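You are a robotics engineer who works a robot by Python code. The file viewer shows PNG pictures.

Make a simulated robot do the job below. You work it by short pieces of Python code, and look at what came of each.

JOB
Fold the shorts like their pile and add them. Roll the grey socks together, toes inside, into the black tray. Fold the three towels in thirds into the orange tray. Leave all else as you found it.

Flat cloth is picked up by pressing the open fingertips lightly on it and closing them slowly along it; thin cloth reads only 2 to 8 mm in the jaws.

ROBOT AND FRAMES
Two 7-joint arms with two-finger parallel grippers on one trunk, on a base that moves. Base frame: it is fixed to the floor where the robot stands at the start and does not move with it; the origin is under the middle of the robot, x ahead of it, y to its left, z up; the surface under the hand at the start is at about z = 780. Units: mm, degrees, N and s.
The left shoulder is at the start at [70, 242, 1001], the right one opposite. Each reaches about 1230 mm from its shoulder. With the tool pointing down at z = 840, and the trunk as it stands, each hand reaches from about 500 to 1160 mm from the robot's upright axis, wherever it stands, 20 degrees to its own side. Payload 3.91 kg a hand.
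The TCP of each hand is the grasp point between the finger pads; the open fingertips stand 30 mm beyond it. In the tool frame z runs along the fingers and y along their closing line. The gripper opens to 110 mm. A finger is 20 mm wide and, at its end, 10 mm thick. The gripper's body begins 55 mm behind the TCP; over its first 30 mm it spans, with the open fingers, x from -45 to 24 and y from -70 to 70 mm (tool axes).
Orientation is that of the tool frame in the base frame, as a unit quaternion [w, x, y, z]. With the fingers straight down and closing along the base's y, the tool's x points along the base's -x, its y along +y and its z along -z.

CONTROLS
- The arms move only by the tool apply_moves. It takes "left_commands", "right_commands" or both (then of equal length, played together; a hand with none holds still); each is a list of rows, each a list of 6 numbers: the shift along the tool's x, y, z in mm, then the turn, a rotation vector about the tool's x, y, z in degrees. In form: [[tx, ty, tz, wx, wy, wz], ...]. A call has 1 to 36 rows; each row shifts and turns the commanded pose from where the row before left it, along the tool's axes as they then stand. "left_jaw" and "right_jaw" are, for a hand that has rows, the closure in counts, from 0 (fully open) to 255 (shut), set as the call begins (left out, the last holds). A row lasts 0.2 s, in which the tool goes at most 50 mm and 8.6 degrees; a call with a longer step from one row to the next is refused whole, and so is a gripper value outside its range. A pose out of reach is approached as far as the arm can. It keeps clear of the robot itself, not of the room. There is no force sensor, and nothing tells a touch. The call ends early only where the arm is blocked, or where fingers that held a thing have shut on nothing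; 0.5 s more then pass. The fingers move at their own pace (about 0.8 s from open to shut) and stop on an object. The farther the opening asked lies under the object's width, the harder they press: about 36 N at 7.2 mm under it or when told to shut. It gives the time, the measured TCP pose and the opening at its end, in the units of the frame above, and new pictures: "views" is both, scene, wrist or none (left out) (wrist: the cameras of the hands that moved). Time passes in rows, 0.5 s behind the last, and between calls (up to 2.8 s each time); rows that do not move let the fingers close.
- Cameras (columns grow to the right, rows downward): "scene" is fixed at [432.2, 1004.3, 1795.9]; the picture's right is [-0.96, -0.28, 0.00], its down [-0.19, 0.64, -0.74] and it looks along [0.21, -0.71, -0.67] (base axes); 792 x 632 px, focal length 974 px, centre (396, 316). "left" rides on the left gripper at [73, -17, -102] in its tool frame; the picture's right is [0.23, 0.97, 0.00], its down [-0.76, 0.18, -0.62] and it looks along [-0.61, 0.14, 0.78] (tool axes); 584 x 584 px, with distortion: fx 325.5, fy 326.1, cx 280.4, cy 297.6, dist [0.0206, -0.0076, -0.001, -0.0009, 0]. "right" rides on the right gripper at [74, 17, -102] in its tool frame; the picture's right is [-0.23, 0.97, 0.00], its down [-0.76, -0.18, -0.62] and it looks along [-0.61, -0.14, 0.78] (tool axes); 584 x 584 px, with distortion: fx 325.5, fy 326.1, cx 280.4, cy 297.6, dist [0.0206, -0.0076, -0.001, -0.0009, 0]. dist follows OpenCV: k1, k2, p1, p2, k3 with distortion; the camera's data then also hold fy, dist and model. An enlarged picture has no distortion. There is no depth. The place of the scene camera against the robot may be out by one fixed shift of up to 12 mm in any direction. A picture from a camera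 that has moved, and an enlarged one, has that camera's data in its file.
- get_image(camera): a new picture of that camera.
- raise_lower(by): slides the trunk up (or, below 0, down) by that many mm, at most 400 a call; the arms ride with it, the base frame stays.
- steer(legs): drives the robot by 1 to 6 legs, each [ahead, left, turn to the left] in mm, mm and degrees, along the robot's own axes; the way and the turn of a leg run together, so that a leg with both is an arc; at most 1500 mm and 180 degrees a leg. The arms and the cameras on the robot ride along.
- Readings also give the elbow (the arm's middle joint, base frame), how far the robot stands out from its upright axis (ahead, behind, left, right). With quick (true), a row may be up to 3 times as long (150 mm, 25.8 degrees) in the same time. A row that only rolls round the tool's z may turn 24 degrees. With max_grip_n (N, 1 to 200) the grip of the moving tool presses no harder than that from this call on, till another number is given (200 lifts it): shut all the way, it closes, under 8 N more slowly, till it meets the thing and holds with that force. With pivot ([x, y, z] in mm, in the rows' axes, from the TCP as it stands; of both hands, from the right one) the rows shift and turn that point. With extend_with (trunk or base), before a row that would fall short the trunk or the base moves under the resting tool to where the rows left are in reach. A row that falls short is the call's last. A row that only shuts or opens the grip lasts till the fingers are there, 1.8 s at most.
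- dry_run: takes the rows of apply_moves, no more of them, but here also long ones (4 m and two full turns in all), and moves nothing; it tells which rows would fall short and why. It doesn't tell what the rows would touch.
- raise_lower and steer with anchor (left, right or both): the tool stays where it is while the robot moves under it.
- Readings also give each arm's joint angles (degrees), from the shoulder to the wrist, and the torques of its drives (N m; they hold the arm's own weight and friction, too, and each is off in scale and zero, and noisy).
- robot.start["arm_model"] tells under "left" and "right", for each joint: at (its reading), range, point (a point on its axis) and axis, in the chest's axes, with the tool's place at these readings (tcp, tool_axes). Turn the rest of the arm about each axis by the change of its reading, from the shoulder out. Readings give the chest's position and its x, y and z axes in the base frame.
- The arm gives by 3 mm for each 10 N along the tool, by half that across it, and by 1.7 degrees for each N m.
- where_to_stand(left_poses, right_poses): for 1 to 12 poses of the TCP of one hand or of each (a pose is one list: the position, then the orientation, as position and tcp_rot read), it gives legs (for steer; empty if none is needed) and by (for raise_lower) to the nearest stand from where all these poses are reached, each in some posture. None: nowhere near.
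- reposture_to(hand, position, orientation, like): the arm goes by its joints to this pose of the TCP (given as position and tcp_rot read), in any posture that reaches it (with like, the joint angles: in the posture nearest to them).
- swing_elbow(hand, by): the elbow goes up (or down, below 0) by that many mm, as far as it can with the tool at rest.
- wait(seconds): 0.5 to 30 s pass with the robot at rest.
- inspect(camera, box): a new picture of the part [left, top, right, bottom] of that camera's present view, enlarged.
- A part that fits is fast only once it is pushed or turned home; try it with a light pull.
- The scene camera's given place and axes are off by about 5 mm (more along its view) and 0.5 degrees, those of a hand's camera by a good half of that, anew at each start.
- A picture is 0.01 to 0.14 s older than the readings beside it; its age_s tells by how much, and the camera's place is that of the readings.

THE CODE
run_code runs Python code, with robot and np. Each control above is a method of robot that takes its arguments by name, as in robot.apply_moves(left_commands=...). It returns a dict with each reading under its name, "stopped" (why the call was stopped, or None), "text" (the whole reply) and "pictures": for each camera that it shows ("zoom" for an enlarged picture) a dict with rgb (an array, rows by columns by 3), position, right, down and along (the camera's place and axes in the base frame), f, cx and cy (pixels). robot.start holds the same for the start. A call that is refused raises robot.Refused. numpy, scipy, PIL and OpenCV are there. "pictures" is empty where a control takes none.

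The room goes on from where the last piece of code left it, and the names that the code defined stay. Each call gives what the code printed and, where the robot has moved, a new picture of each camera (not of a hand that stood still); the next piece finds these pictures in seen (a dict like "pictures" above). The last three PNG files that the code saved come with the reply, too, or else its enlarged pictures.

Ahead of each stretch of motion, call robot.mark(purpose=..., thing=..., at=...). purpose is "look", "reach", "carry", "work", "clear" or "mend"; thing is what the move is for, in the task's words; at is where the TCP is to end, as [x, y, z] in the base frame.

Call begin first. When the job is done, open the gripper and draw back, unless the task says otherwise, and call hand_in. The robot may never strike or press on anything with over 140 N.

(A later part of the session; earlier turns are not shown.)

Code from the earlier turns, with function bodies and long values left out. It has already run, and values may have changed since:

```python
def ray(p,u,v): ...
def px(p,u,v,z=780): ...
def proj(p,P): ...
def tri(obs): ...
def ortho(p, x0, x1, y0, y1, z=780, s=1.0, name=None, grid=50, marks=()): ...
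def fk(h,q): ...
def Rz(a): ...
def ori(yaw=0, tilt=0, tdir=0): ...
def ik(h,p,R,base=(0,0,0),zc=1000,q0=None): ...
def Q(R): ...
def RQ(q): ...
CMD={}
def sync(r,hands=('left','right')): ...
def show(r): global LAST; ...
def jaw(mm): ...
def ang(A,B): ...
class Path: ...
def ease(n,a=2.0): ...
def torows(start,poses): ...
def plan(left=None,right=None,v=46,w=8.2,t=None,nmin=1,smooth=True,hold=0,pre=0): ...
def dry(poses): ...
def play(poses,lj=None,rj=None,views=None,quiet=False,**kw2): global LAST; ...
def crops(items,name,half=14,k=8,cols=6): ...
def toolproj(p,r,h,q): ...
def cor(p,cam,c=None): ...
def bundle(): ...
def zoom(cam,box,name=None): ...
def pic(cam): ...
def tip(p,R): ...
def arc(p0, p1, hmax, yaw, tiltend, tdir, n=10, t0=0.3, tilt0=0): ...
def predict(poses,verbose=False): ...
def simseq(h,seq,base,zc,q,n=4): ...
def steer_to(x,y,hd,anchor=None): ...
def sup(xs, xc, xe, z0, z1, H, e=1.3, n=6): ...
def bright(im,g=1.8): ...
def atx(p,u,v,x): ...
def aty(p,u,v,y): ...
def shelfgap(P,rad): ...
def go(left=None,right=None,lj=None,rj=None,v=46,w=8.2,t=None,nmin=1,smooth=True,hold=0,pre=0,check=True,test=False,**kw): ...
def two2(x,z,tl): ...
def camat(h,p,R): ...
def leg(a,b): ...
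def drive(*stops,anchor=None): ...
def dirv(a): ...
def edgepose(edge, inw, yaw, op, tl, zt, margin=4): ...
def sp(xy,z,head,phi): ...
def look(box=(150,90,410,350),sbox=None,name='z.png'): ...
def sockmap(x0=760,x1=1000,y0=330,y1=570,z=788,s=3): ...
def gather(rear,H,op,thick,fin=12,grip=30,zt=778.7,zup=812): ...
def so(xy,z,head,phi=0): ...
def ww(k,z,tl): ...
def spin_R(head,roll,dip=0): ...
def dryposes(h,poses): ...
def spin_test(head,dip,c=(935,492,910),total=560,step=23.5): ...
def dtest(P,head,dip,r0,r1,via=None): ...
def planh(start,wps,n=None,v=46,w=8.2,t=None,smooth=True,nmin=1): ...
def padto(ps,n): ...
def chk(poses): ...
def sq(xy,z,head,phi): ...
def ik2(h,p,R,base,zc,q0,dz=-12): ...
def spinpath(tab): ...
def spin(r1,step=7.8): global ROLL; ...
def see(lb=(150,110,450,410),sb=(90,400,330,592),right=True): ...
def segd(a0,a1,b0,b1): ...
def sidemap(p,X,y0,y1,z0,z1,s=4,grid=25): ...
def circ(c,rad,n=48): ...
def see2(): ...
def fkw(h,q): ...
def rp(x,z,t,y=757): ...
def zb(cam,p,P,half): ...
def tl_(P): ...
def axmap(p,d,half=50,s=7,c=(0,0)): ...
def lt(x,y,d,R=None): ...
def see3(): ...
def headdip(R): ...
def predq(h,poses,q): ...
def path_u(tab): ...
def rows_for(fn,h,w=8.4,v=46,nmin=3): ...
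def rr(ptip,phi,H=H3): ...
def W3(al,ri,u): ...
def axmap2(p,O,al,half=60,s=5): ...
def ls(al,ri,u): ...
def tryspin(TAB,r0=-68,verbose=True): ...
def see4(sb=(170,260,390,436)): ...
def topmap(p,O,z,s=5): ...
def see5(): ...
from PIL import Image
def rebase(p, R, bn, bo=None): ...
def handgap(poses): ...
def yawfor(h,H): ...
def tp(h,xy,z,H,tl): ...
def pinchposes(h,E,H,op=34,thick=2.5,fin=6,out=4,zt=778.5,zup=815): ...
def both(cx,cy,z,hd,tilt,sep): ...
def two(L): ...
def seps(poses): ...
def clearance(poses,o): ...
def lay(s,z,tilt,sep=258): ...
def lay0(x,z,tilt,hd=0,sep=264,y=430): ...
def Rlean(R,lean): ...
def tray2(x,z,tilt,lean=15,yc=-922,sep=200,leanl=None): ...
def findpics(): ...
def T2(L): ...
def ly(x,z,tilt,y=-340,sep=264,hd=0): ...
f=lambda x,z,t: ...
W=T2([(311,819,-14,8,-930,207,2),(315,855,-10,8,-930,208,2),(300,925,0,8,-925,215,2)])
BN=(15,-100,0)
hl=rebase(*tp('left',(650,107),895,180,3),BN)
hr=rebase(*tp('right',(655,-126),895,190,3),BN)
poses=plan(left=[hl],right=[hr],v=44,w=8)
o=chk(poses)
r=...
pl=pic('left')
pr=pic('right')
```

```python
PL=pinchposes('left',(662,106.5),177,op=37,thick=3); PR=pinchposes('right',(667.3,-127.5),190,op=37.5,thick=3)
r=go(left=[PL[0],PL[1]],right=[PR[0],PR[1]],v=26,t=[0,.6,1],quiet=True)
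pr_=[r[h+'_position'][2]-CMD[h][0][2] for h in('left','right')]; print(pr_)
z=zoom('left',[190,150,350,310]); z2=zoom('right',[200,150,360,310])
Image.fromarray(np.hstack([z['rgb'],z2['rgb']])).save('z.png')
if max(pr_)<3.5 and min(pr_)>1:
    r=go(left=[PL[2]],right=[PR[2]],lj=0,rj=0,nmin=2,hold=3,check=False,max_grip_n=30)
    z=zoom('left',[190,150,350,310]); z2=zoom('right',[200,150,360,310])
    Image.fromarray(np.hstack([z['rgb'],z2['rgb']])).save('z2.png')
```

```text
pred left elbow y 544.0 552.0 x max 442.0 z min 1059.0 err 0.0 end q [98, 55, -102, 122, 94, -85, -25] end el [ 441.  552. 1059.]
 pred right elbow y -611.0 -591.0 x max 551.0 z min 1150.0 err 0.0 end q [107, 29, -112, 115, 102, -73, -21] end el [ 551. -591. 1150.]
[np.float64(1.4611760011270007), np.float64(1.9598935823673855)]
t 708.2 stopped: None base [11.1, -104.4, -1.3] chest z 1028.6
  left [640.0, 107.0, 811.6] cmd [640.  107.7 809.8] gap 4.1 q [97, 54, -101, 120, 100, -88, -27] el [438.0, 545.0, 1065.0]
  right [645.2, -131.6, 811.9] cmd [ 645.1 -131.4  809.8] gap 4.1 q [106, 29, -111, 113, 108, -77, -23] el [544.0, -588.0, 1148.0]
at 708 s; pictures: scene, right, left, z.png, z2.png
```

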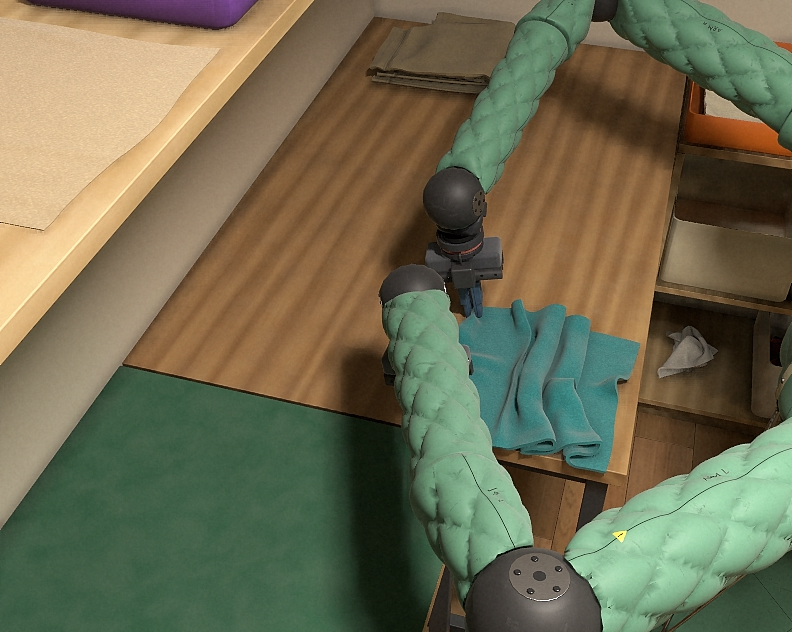

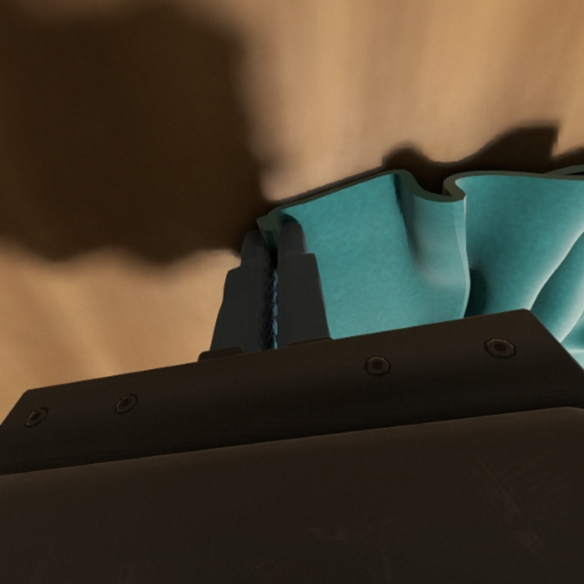

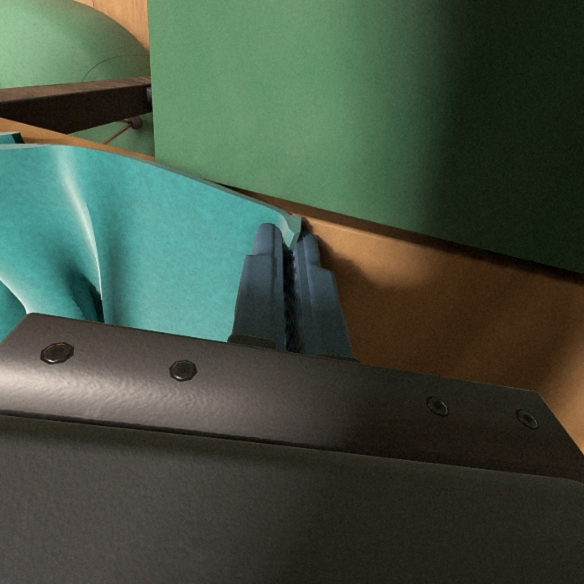

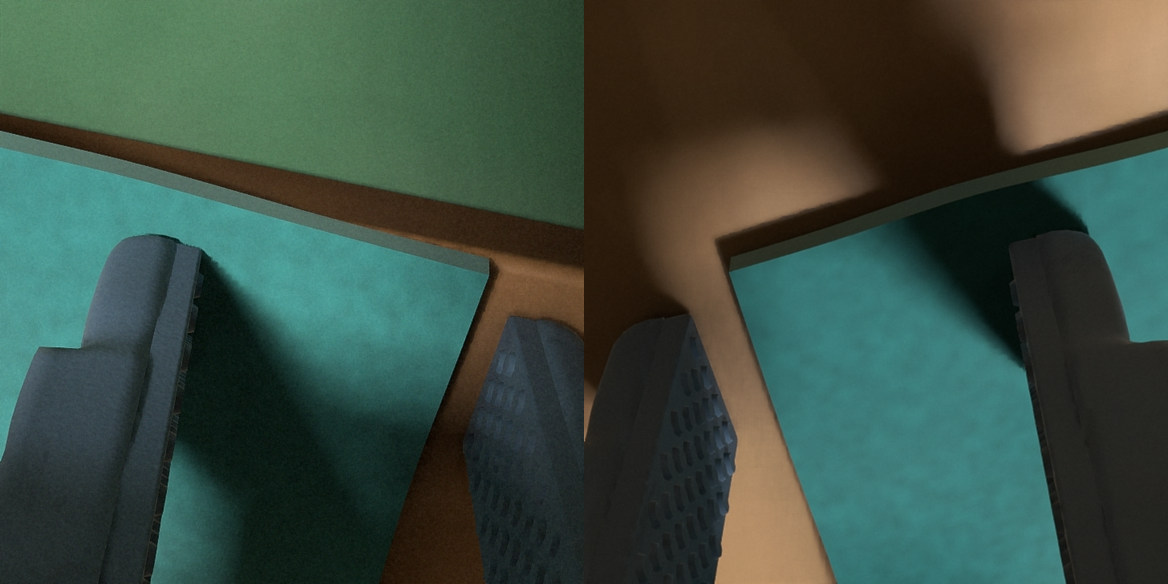

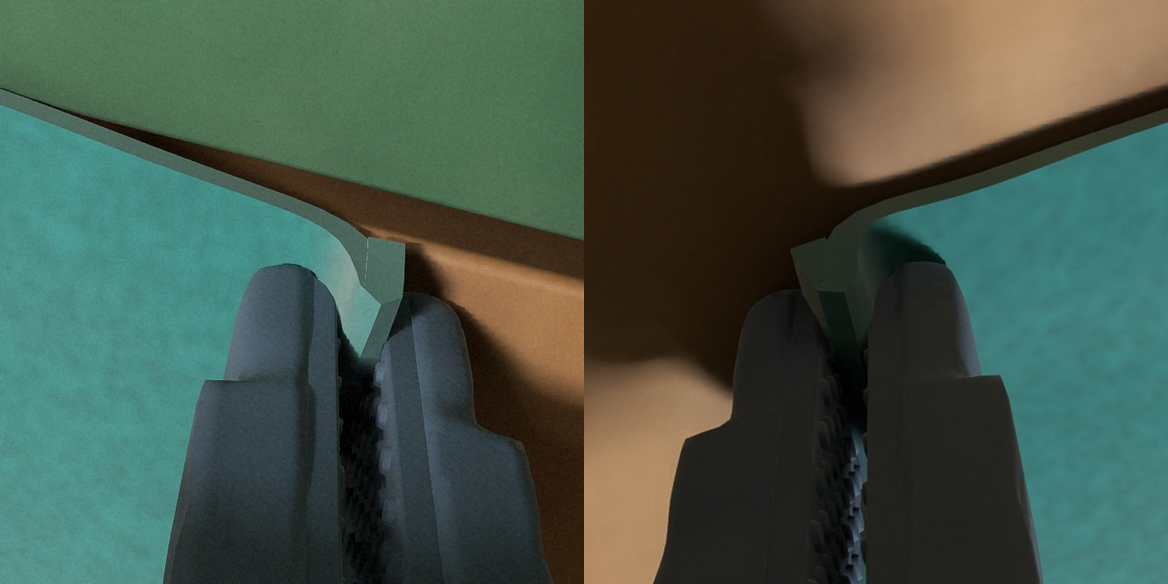

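```python
robot.mark(purpose='carry',thing='teal towel',at=[495,-90,1303])
W=two([(600,-15,860,1,0,245),(550,-40,1070,0,26,254),(520,-95,1285,0,50,258)])
poses=plan(**W,v=38,t=[0,.18,.58,1])
o=chk(poses); print(seps(poses),clearance(poses,o),o['right'][:,4].max(),o['right'][:,7].max(),o['left'][:,7].max())
if o['right'][:,3].max()<1 and o['left'][:,3].max()<1:
    r=play(poses)
    z=zoom('scene',[440,20,720,400],'z.png')
```

```text
left 17 rows max 37.0 4.3
right 17 rows max 37.4 5.2
 pred left elbow y 518.0 580.0 x max 443.0 z min 1059.0 err 0.0 end q [136, 50, -77, 132, 95, -100, -7] end el [ 360.  518. 1298.]
 pred right elbow y -716.0 -591.0 x max 552.0 z min 1144.0 err 0.0 end q [148, 46, -91, 131, 98, -89, -6] end el [ 288. -716. 1360.]
every row is in reach
[241. 241. 243. 246. 248. 250. 251. 252. 253. 254. 256. 257. 257. 258.
 258. 258. 258.] [196. 196.] 147.8353785562377 133.5075053899505 138.4368798598017
t 712.7 stopped: None base [11.2, -104.4, -1.3] chest z 1028.8
  left [496.1, 34.1, 1303.8] cmd [ 497.    34.  1304.3] gap 3.9 q [136, 50, -78, 133, 94, -99, -6] el [349.0, 518.9, 1307.0]
  right [496.6, -222.9, 1303.3] cmd [ 497.  -224.  1304.3] gap 4.1 q [149, 46, -93, 132, 96, -88, -5] el [275.0, -716.0, 1372.0]
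at 713 s; pictures: scene, right, left, z.png
```

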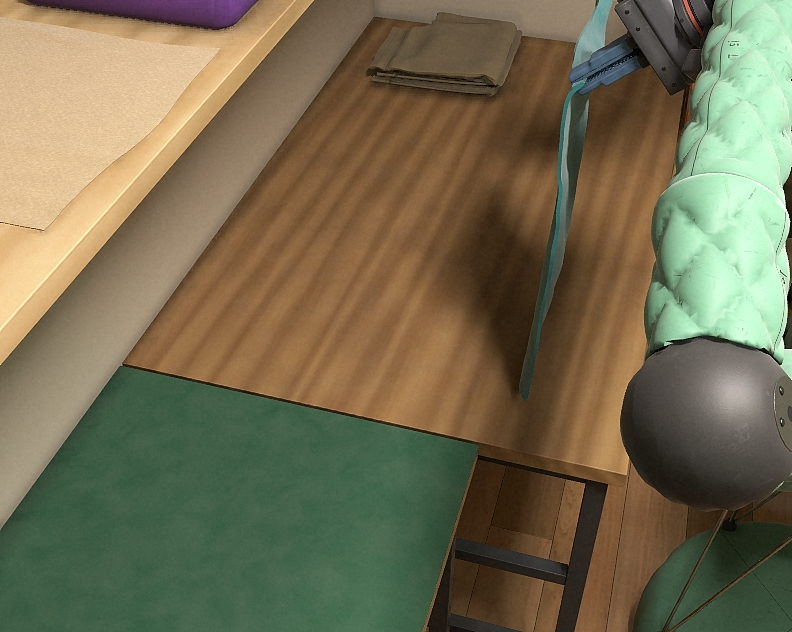

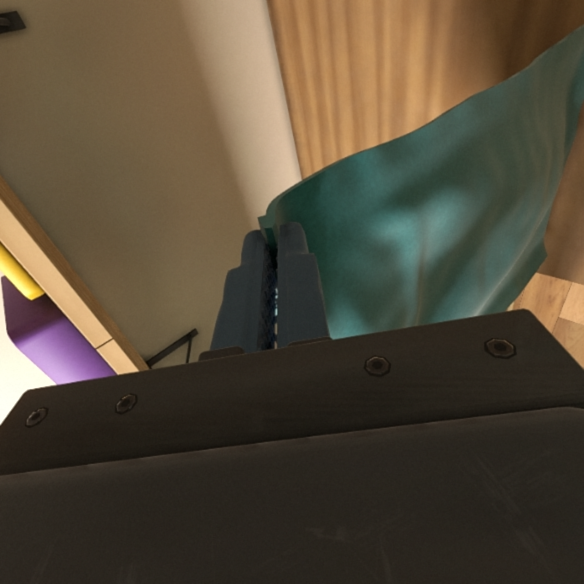

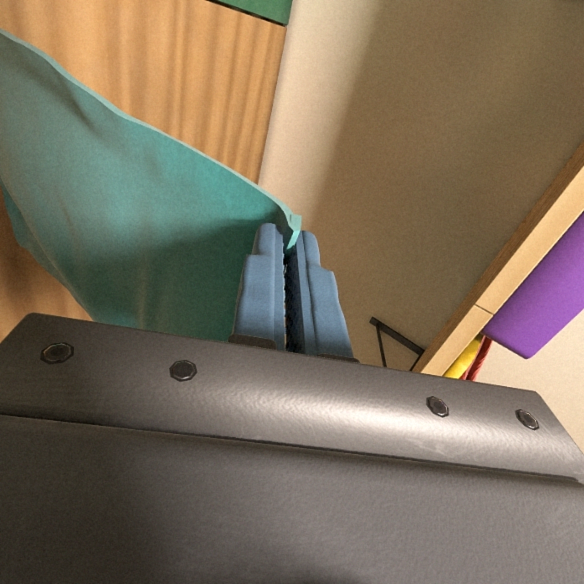

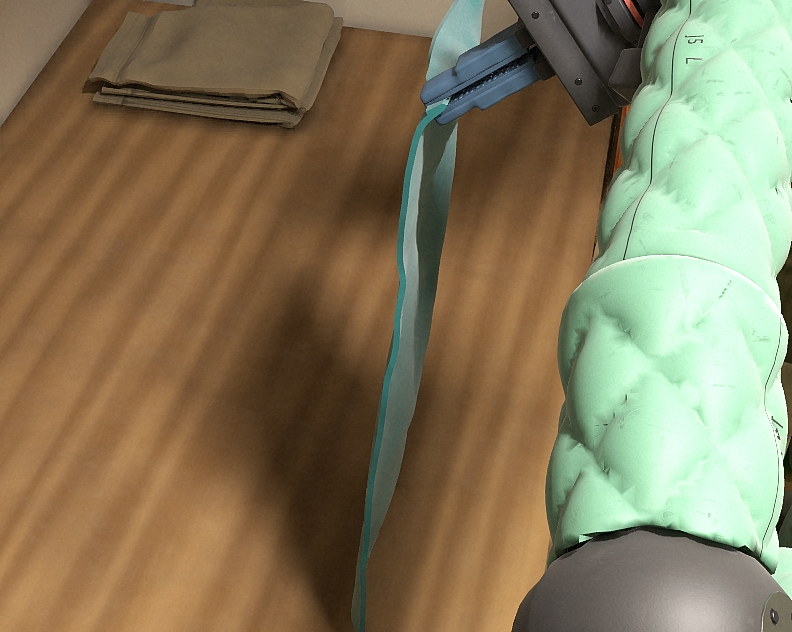

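```python
ps=pic('scene')
z=zoom('scene',[490,310,590,410],'z.png')
print([aty(ps,525,398,y).round() for y in (42,52,62)])
pr=pic('right'); Image.fromarray(pr['rgb']).save('r.png')
```

```text
[array([528.,  42., 798.]), array([527.,  52., 809.]), array([526.,  62., 819.])]
at 717 s; pictures: z.png, r.png
```

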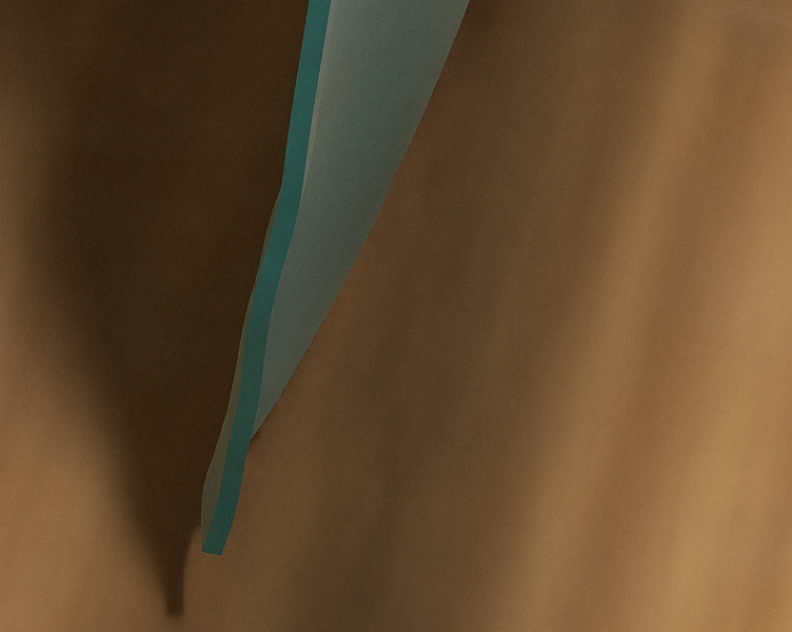

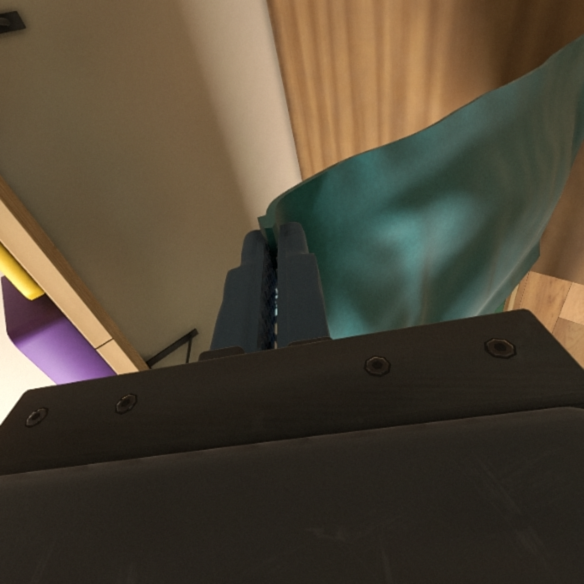

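```python
robot.mark(purpose='work',thing='teal towel',at=[970,-95,953])
Wb=two([ly(548,1255,49,-95,261),ly(640,1236,48,-95,263),ly(980,925,20,-95,264)])
poses={h:planh(CMD[h],Wb[h],n=27,t=[0,.13,.35,1]) for h in('left','right')}
o=chk(poses); print(seps(poses),clearance(poses,o))
r=play(poses)
ps=pic('scene'); pl=pic('left'); pr=pic('right')
z=zoom('scene',[280,220,600,440],'z.png')
Image.fromarray(ortho(z,500,1000,-300,100,z=783,s=1.5,grid=50)).save('o.png')
```

```text
left 27 rows max 37.4 1.7
right 27 rows max 37.4 1.7
 pred left elbow y 399.0 522.0 x max 560.0 z min 1113.0 err 0.0 end q [102, 34, -96, 84, 84, -79, -38] end el [ 560.  399. 1113.]
 pred right elbow y -717.0 -577.0 x max 550.0 z min 1174.0 err 0.0 end q [109, 27, -109, 81, 93, -71, -38] end el [ 550. -577. 1174.]
every row is in reach
[258. 259. 260. 261. 261. 262. 262. 263. 263. 263. 263. 263. 263. 263.
 264. 264. 264. 264. 264. 264. 264. 264. 264. 264. 264. 264. 264.] [50. 50.]
t 723.2 stopped: None base [11.2, -104.4, -1.3] chest z 1029.3
  left [969.3, 37.3, 953.7] cmd [969.7  37.  953.2] gap 3.9 q [102, 34, -96, 84, 83, -78, -38] el [547.0, 402.0, 1123.0]
  right [970.9, -226.5, 952.4] cmd [ 969.7 -227.   953.2] gap 4.1 q [110, 28, -109, 82, 92, -70, -38] el [539.0, -578.0, 1186.0]
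at 724 s; pictures: scene, right, left, z.png, o.png
```

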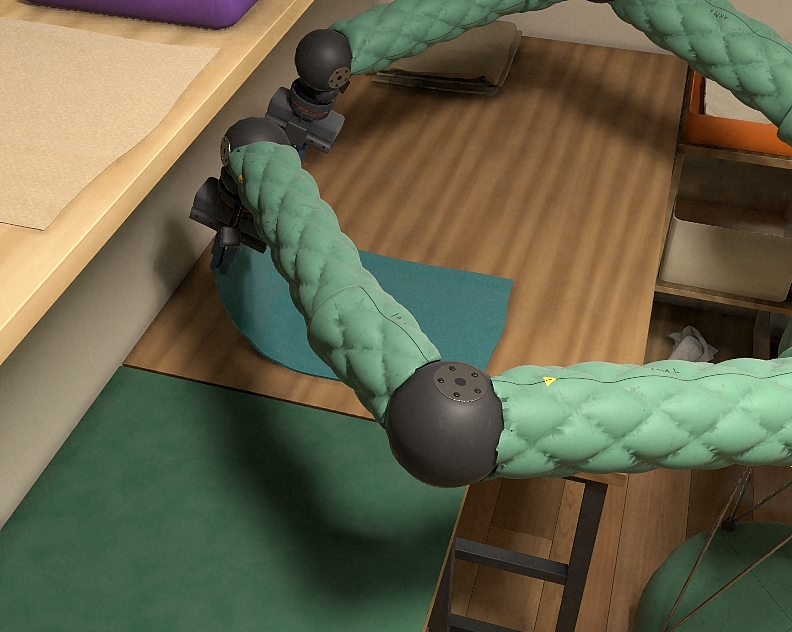

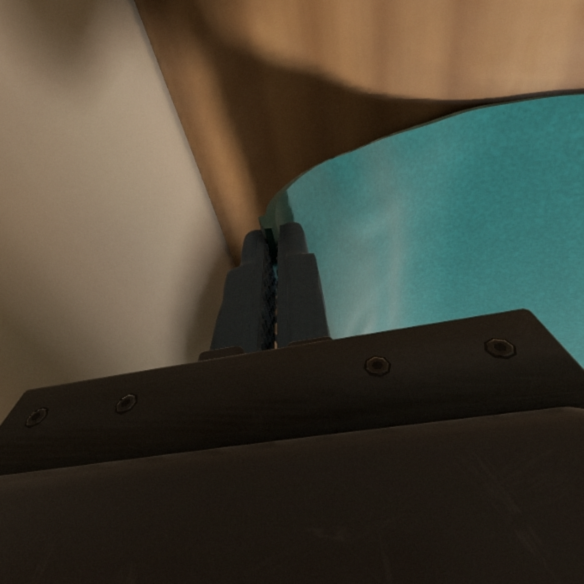

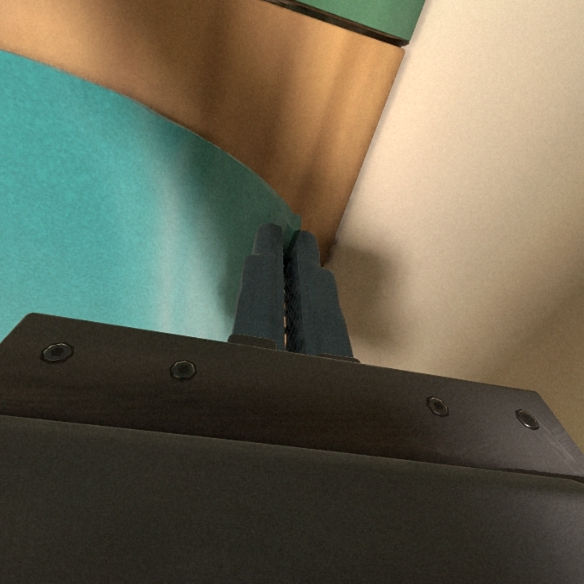

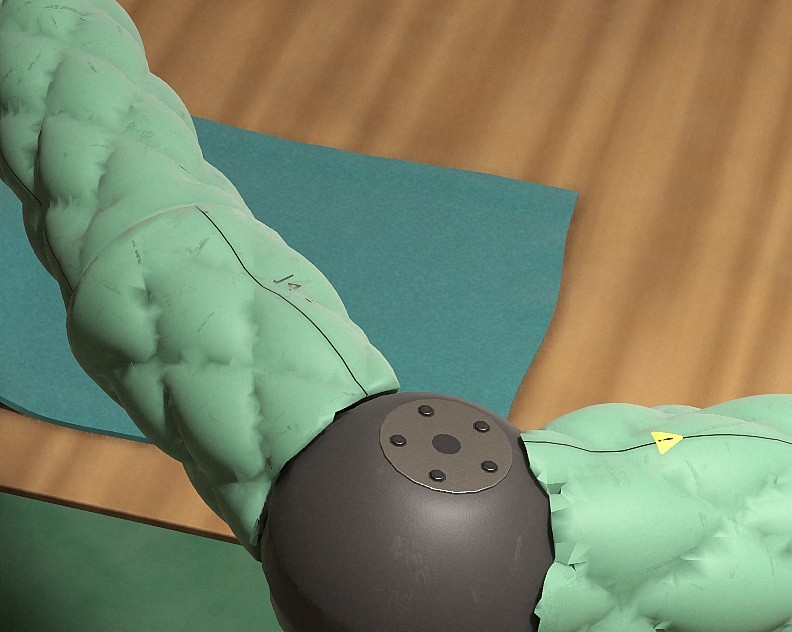

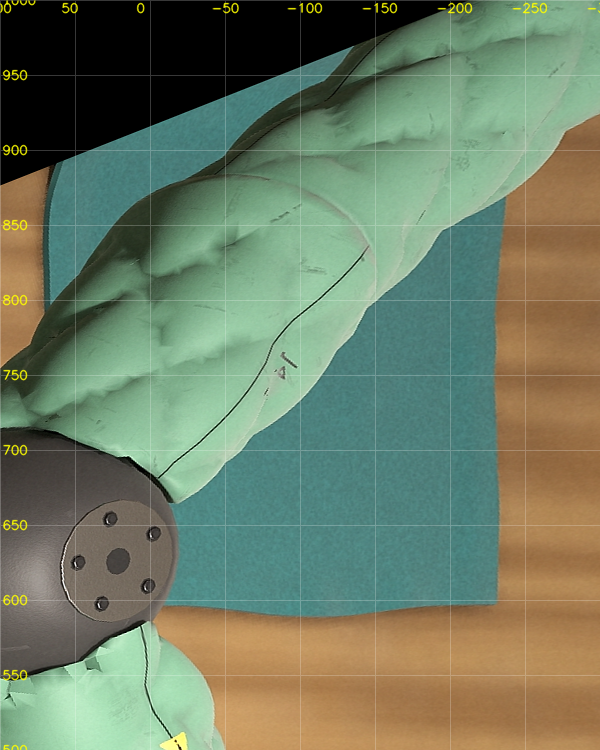

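```python
W=two([ly(978,897,20,-89),ly(943,888,21,-86),ly(805,804,26,-83,266)])
poses=plan(**W,v=22,t=[0,.15,.32,1])
o=chk(poses); print(seps(poses))
r=play(poses)
ps=pic('scene'); pl=pic('left'); pr=pic('right')
Image.fromarray(np.hstack([ortho(pl,550,1000,-40,140,z=785,s=1.8,grid=50),ortho(pr,550,1000,-300,-120,z=785,s=1.8,grid=50),ortho(ps,550,1000,-270,100,z=785,s=1.8,grid=50)])).save('o.png')
```

```text
left 14 rows max 21.7 0.6
right 14 rows max 21.7 0.6
 pred left elbow y 400.0 499.0 x max 560.0 z min 1064.0 err 0.0 end q [97, 47, -101, 115, 67, -74, -16] end el [ 496.  499. 1064.]
 pred right elbow y -652.0 -576.0 x max 554.0 z min 1152.0 err 0.0 end q [109, 36, -115, 113, 72, -65, -10] end el [ 513. -652. 1152.]
every row is in reach
[264. 264. 264. 264. 264. 264. 265. 265. 265. 266. 266. 266. 266. 266.]
t 726.7 stopped: None base [11.2, -104.4, -1.3] chest z 1028.6
  left [791.0, 50.6, 831.2] cmd [791.8  50.  831. ] gap 3.9 q [97, 47, -101, 115, 66, -74, -16] el [484.0, 499.0, 1072.0]
  right [792.4, -215.1, 830.7] cmd [ 791.8 -216.   831. ] gap 4.1 q [109, 36, -116, 112, 72, -64, -9] el [503.0, -650.0, 1162.0]
at 727 s; pictures: scene, right, left, o.png
```

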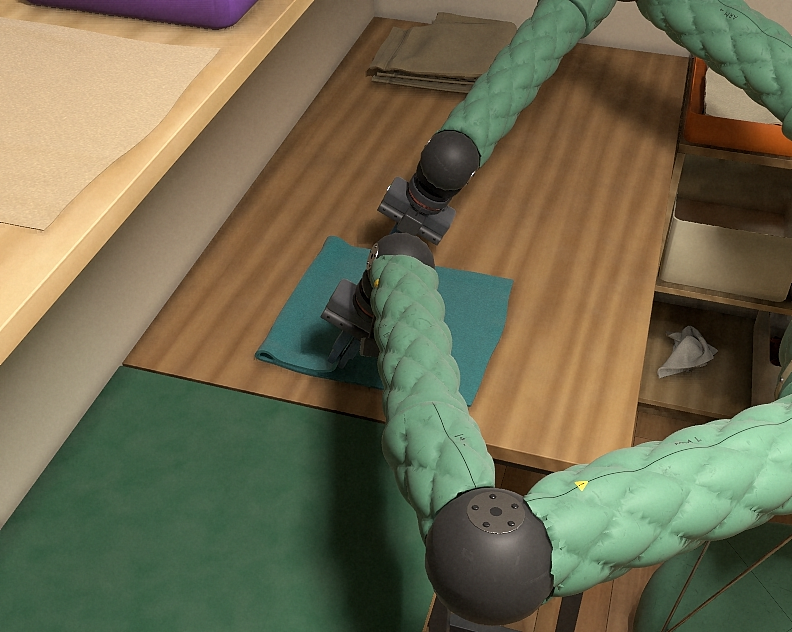

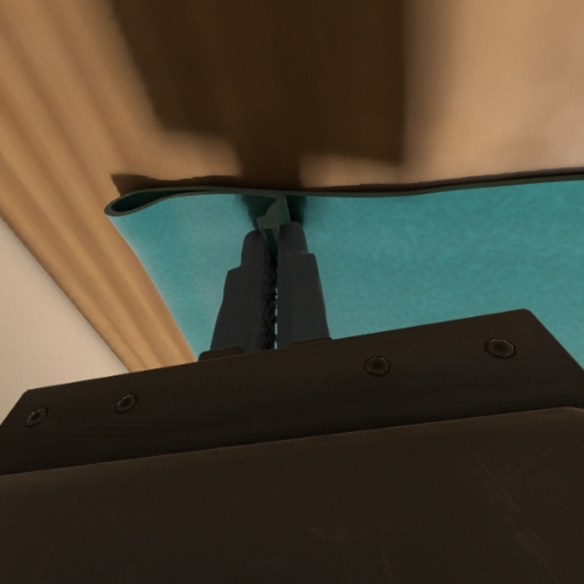

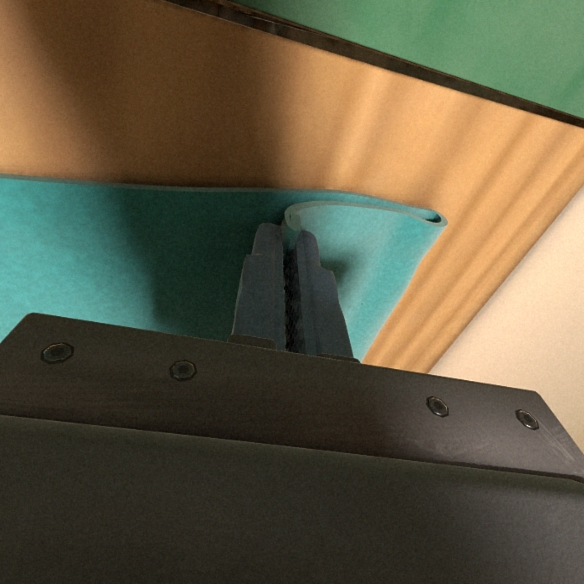

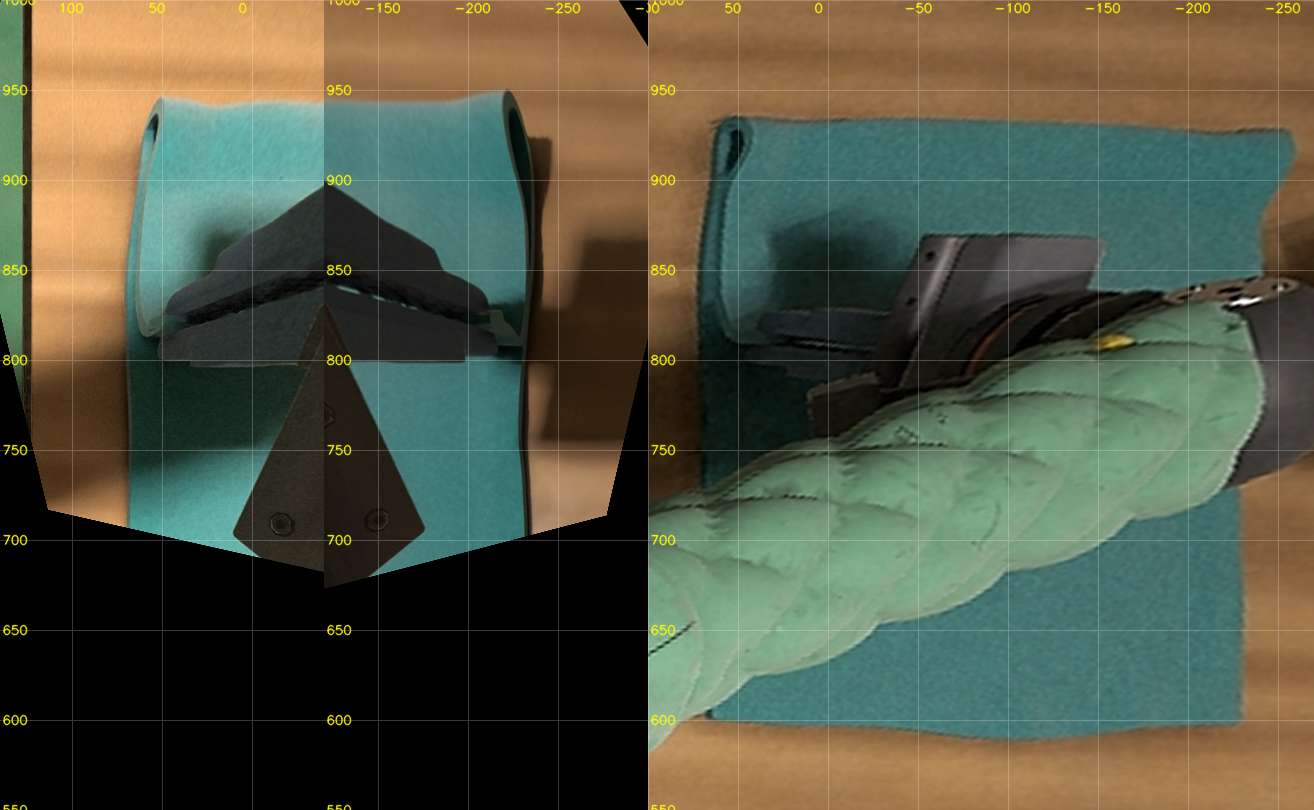

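```python
robot.mark(purpose='clear',thing='teal towel',at=[760,-83,880])
r=go(**two([ly(798,815,26,-83,266),ly(762,850,12,-83,266)]),lj=48,rj=48,v=14,t=[0,.4,1],pre=2,check=False)
ps=pic('scene'); pl=pic('left'); pr=pic('right')
z=zb('left',pl,(785,65,788),70); z2=zb('right',pr,(785,-230,788),70)
Image.fromarray(np.hstack([z['rgb'],z2['rgb']])).save('z.png')
Image.fromarray(np.hstack([ortho(pl,550,1000,-40,140,z=785,s=1.8,grid=50),ortho(pr,550,1000,-300,-120,z=785,s=1.8,grid=50),ortho(ps,550,1000,-270,100,z=785,s=1.8,grid=50)])).save('o.png')
```

```text
t 729.8 stopped: None base [11.2, -104.4, -1.3] chest z 1028.5
  left [755.1, 50.3, 879.4] cmd [755.8  50.  879.3] gap 47.8 q [101, 47, -98, 114, 85, -82, -21] el [482.0, 497.0, 1099.0]
  right [756.0, -215.0, 878.5] cmd [ 755.8 -216.   879.3] gap 48.3 q [112, 37, -112, 111, 91, -71, -18] el [492.0, -655.0, 1185.0]
at 730 s; pictures: scene, right, left, z.png, o.png
```

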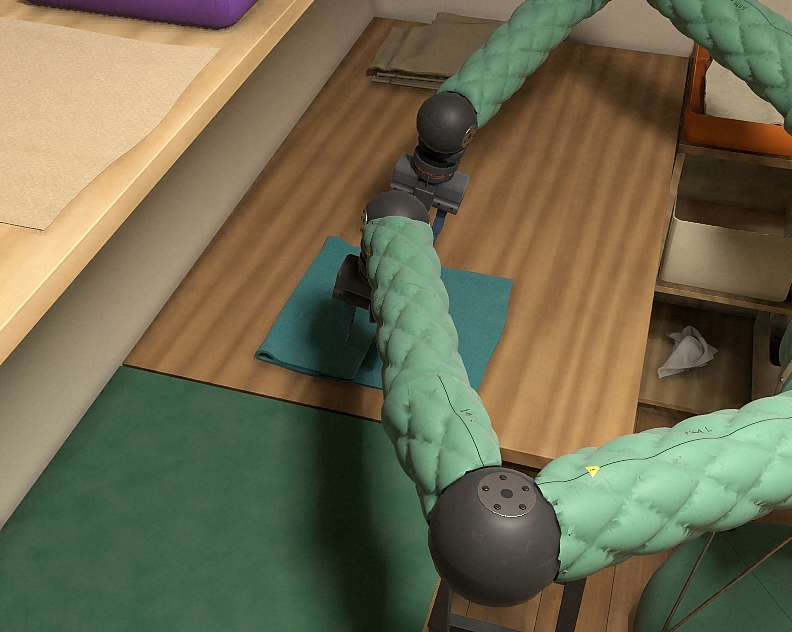

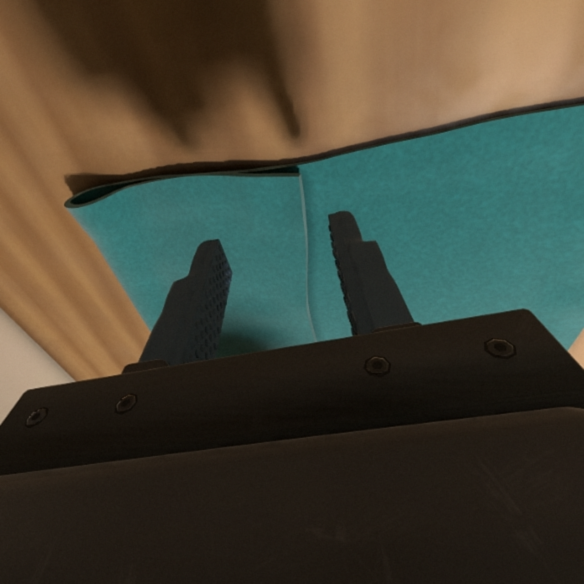

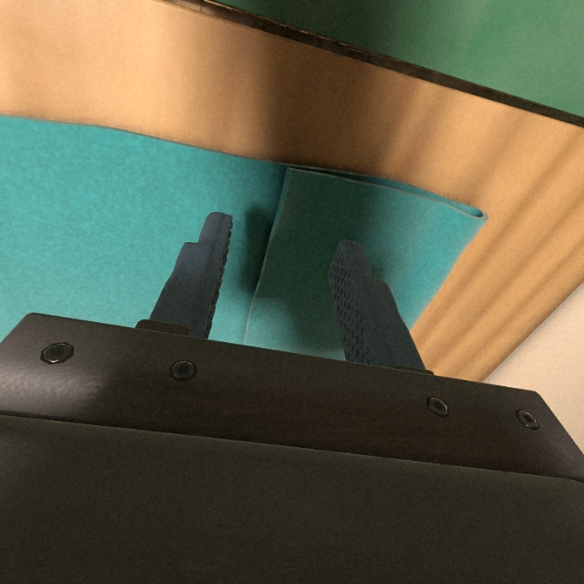

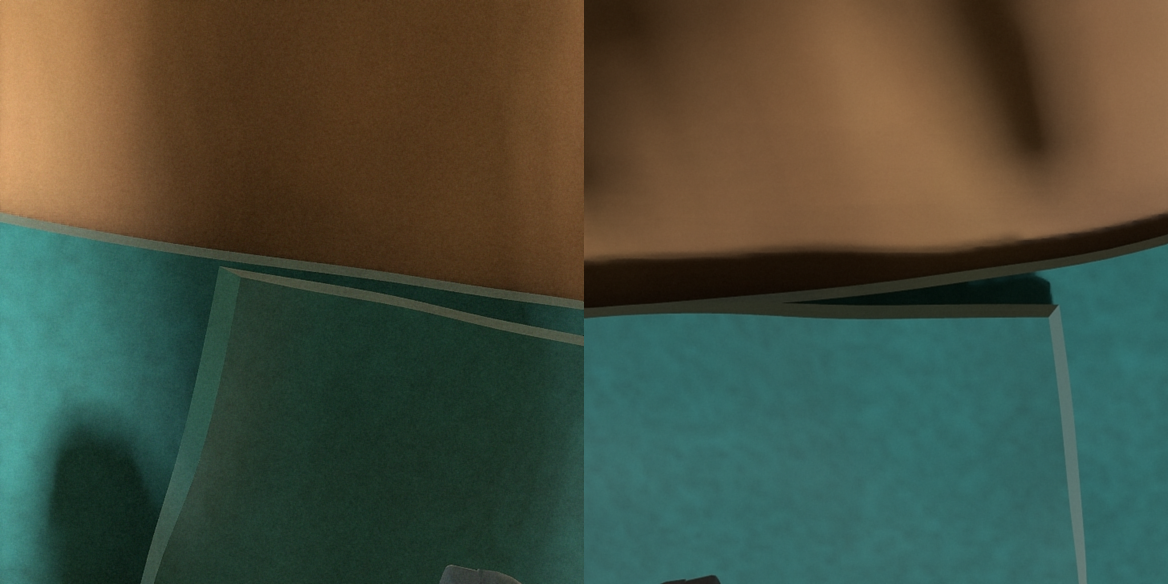

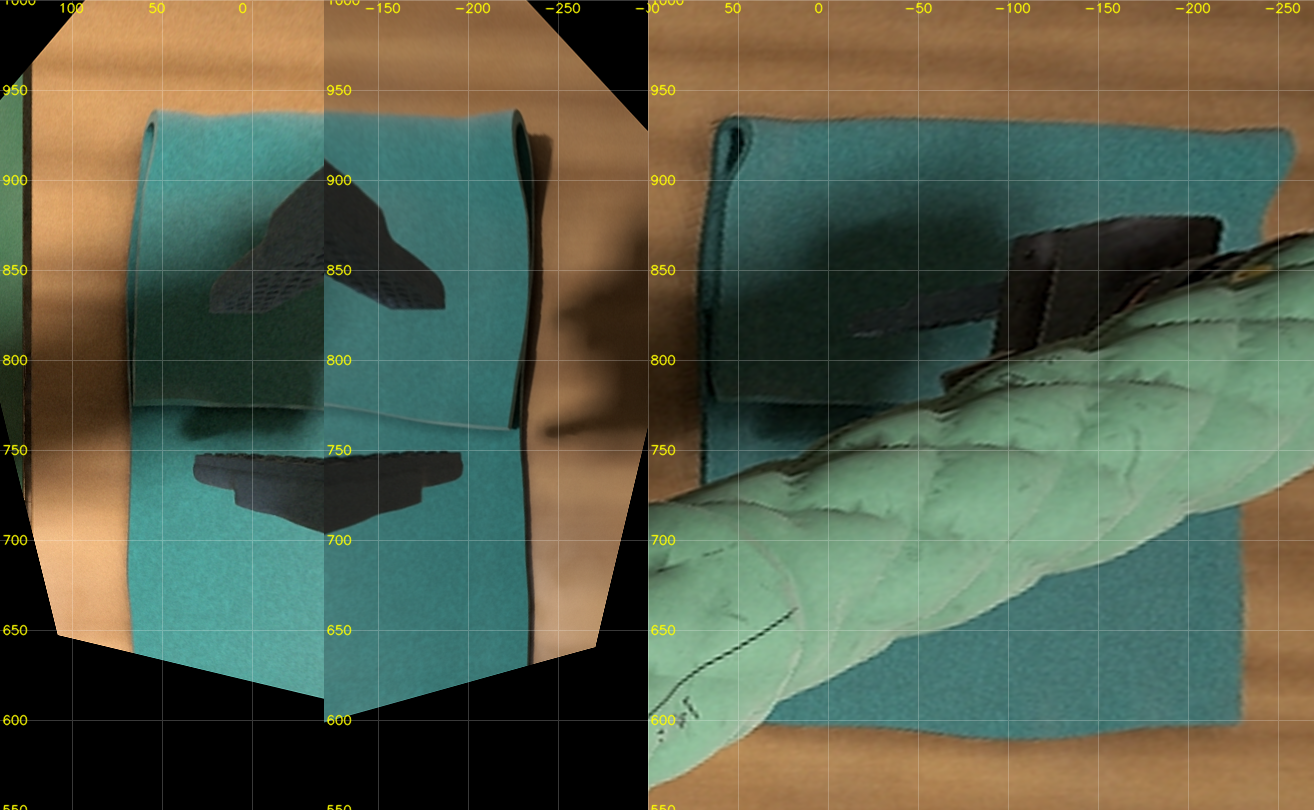

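```python
robot.mark(purpose='reach',thing='teal towel',at=[613,-83,810])
r=go(left=[tp('left',(614,50),830,0,3)],right=[tp('right',(612,-215),830,0,3)],v=34,lj=36,rj=36)
pl=pic('left'); pr=pic('right')
Image.fromarray(np.hstack([ortho(pl,560,700,-10,110,z=783,s=4,grid=20),ortho(pr,560,700,-280,-160,z=783,s=4,grid=20)])).save('o.png')
```

```text
pred left elbow y 499.0 529.0 x max 491.0 z min 1084.0 err 0.0 end q [101, 52, -99, 129, 93, -85, -12] end el [ 462.  529. 1084.]
 pred right elbow y -684.0 -656.0 x max 501.0 z min 1177.0 err 0.0 end q [113, 41, -112, 127, 98, -74, -9] end el [ 479. -684. 1177.]
t 732.1 stopped: None base [11.2, -104.4, -1.3] chest z 1029.0
  left [612.7, 50.3, 859.9] cmd [612.4  50.  860. ] gap 35.9 q [100, 52, -98, 129, 91, -85, -12] el [452.0, 529.0, 1090.0]
  right [611.2, -214.1, 858.8] cmd [ 610.4 -215.   860. ] gap 35.2 q [113, 40, -113, 126, 96, -74, -9] el [471.0, -682.0, 1185.0]
at 732 s; pictures: scene, right, left, o.png
```

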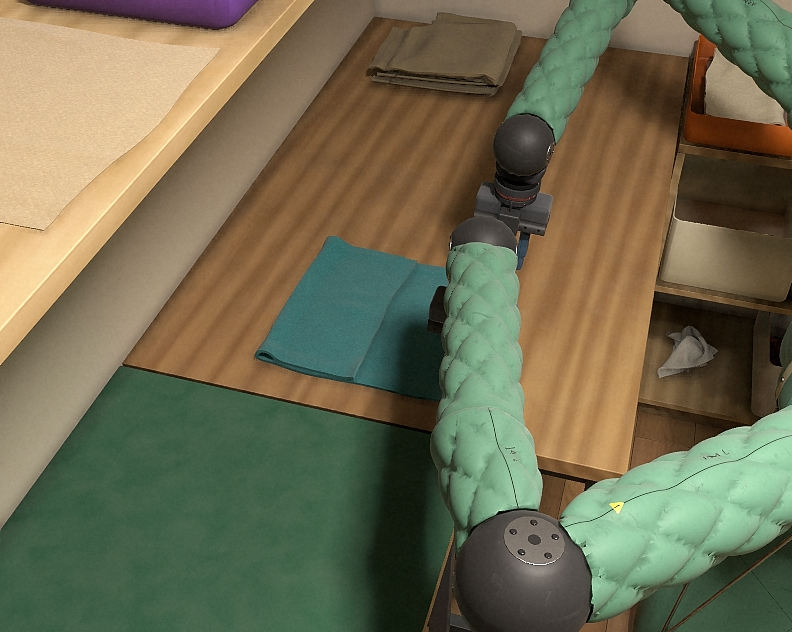

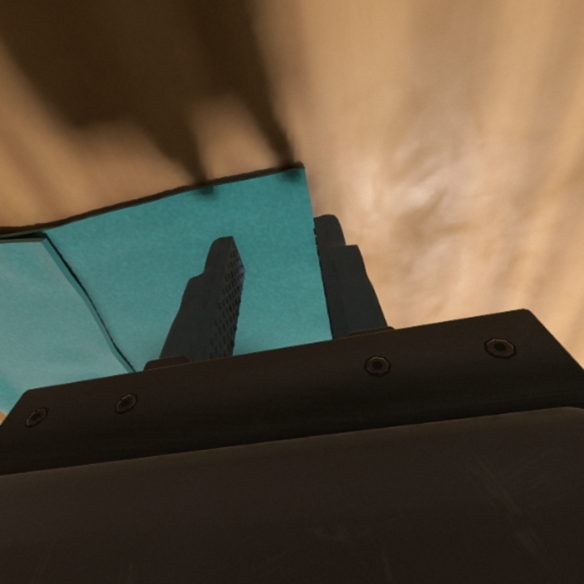

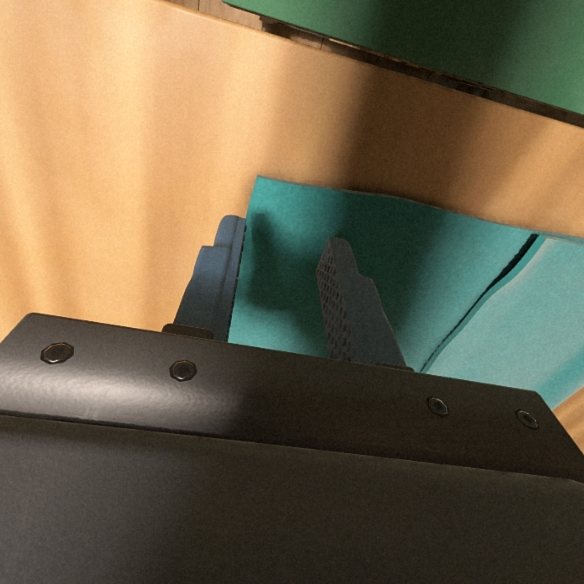

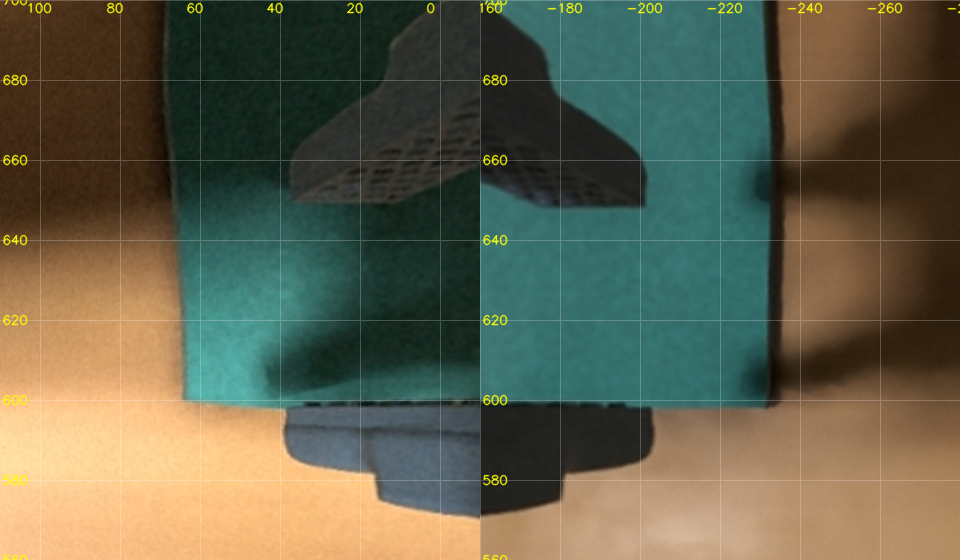

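```python
PL=pinchposes('left',(599,48.5),-2,op=35.5,thick=2.8); PR=pinchposes('right',(598.3,-216.5),0,op=35.5,thick=2.8)
r=go(left=[PL[0],PL[1]],right=[PR[0],PR[1]],v=20,t=[0,.35,1],quiet=True)
print('press',[round(r[h+'_position'][2]-CMD[h][0][2],1) for h in('left','right')])
r=go(left=[PL[2]],right=[PR[2]],lj=0,rj=0,nmin=2,hold=3,check=False,max_grip_n=30)
z=zoom('left',[190,150,350,310]); z2=zoom('right',[200,150,360,310])
Image.fromarray(np.hstack([z['rgb'],z2['rgb']])).save('z.png')
```

```text
pred left elbow y 528.0 529.0 x max 468.0 z min 1059.0 err 0.0 end q [97, 51, -101, 129, 87, -82, -13] end el [ 468.  528. 1059.]
 pred right elbow y -684.0 -681.0 x max 491.0 z min 1153.0 err 0.0 end q [110, 40, -115, 127, 92, -71, -7] end el [ 491. -681. 1153.]
press [np.float64(1.7), np.float64(3.5)]
t 734.7 stopped: None base [11.3, -104.4, -1.3] chest z 1029.6
  left [621.0, 48.4, 811.7] cmd [620.   47.8 809.7] gap 4.1 q [97, 52, -102, 130, 79, -80, -11] el [454.0, 530.0, 1068.0]
  right [620.8, -215.1, 812.3] cmd [ 619.3 -216.5  809.7] gap 4.4 q [110, 40, -116, 128, 84, -70, -4] el [480.0, -681.0, 1164.0]
at 735 s; pictures: scene, right, left, z.png
```

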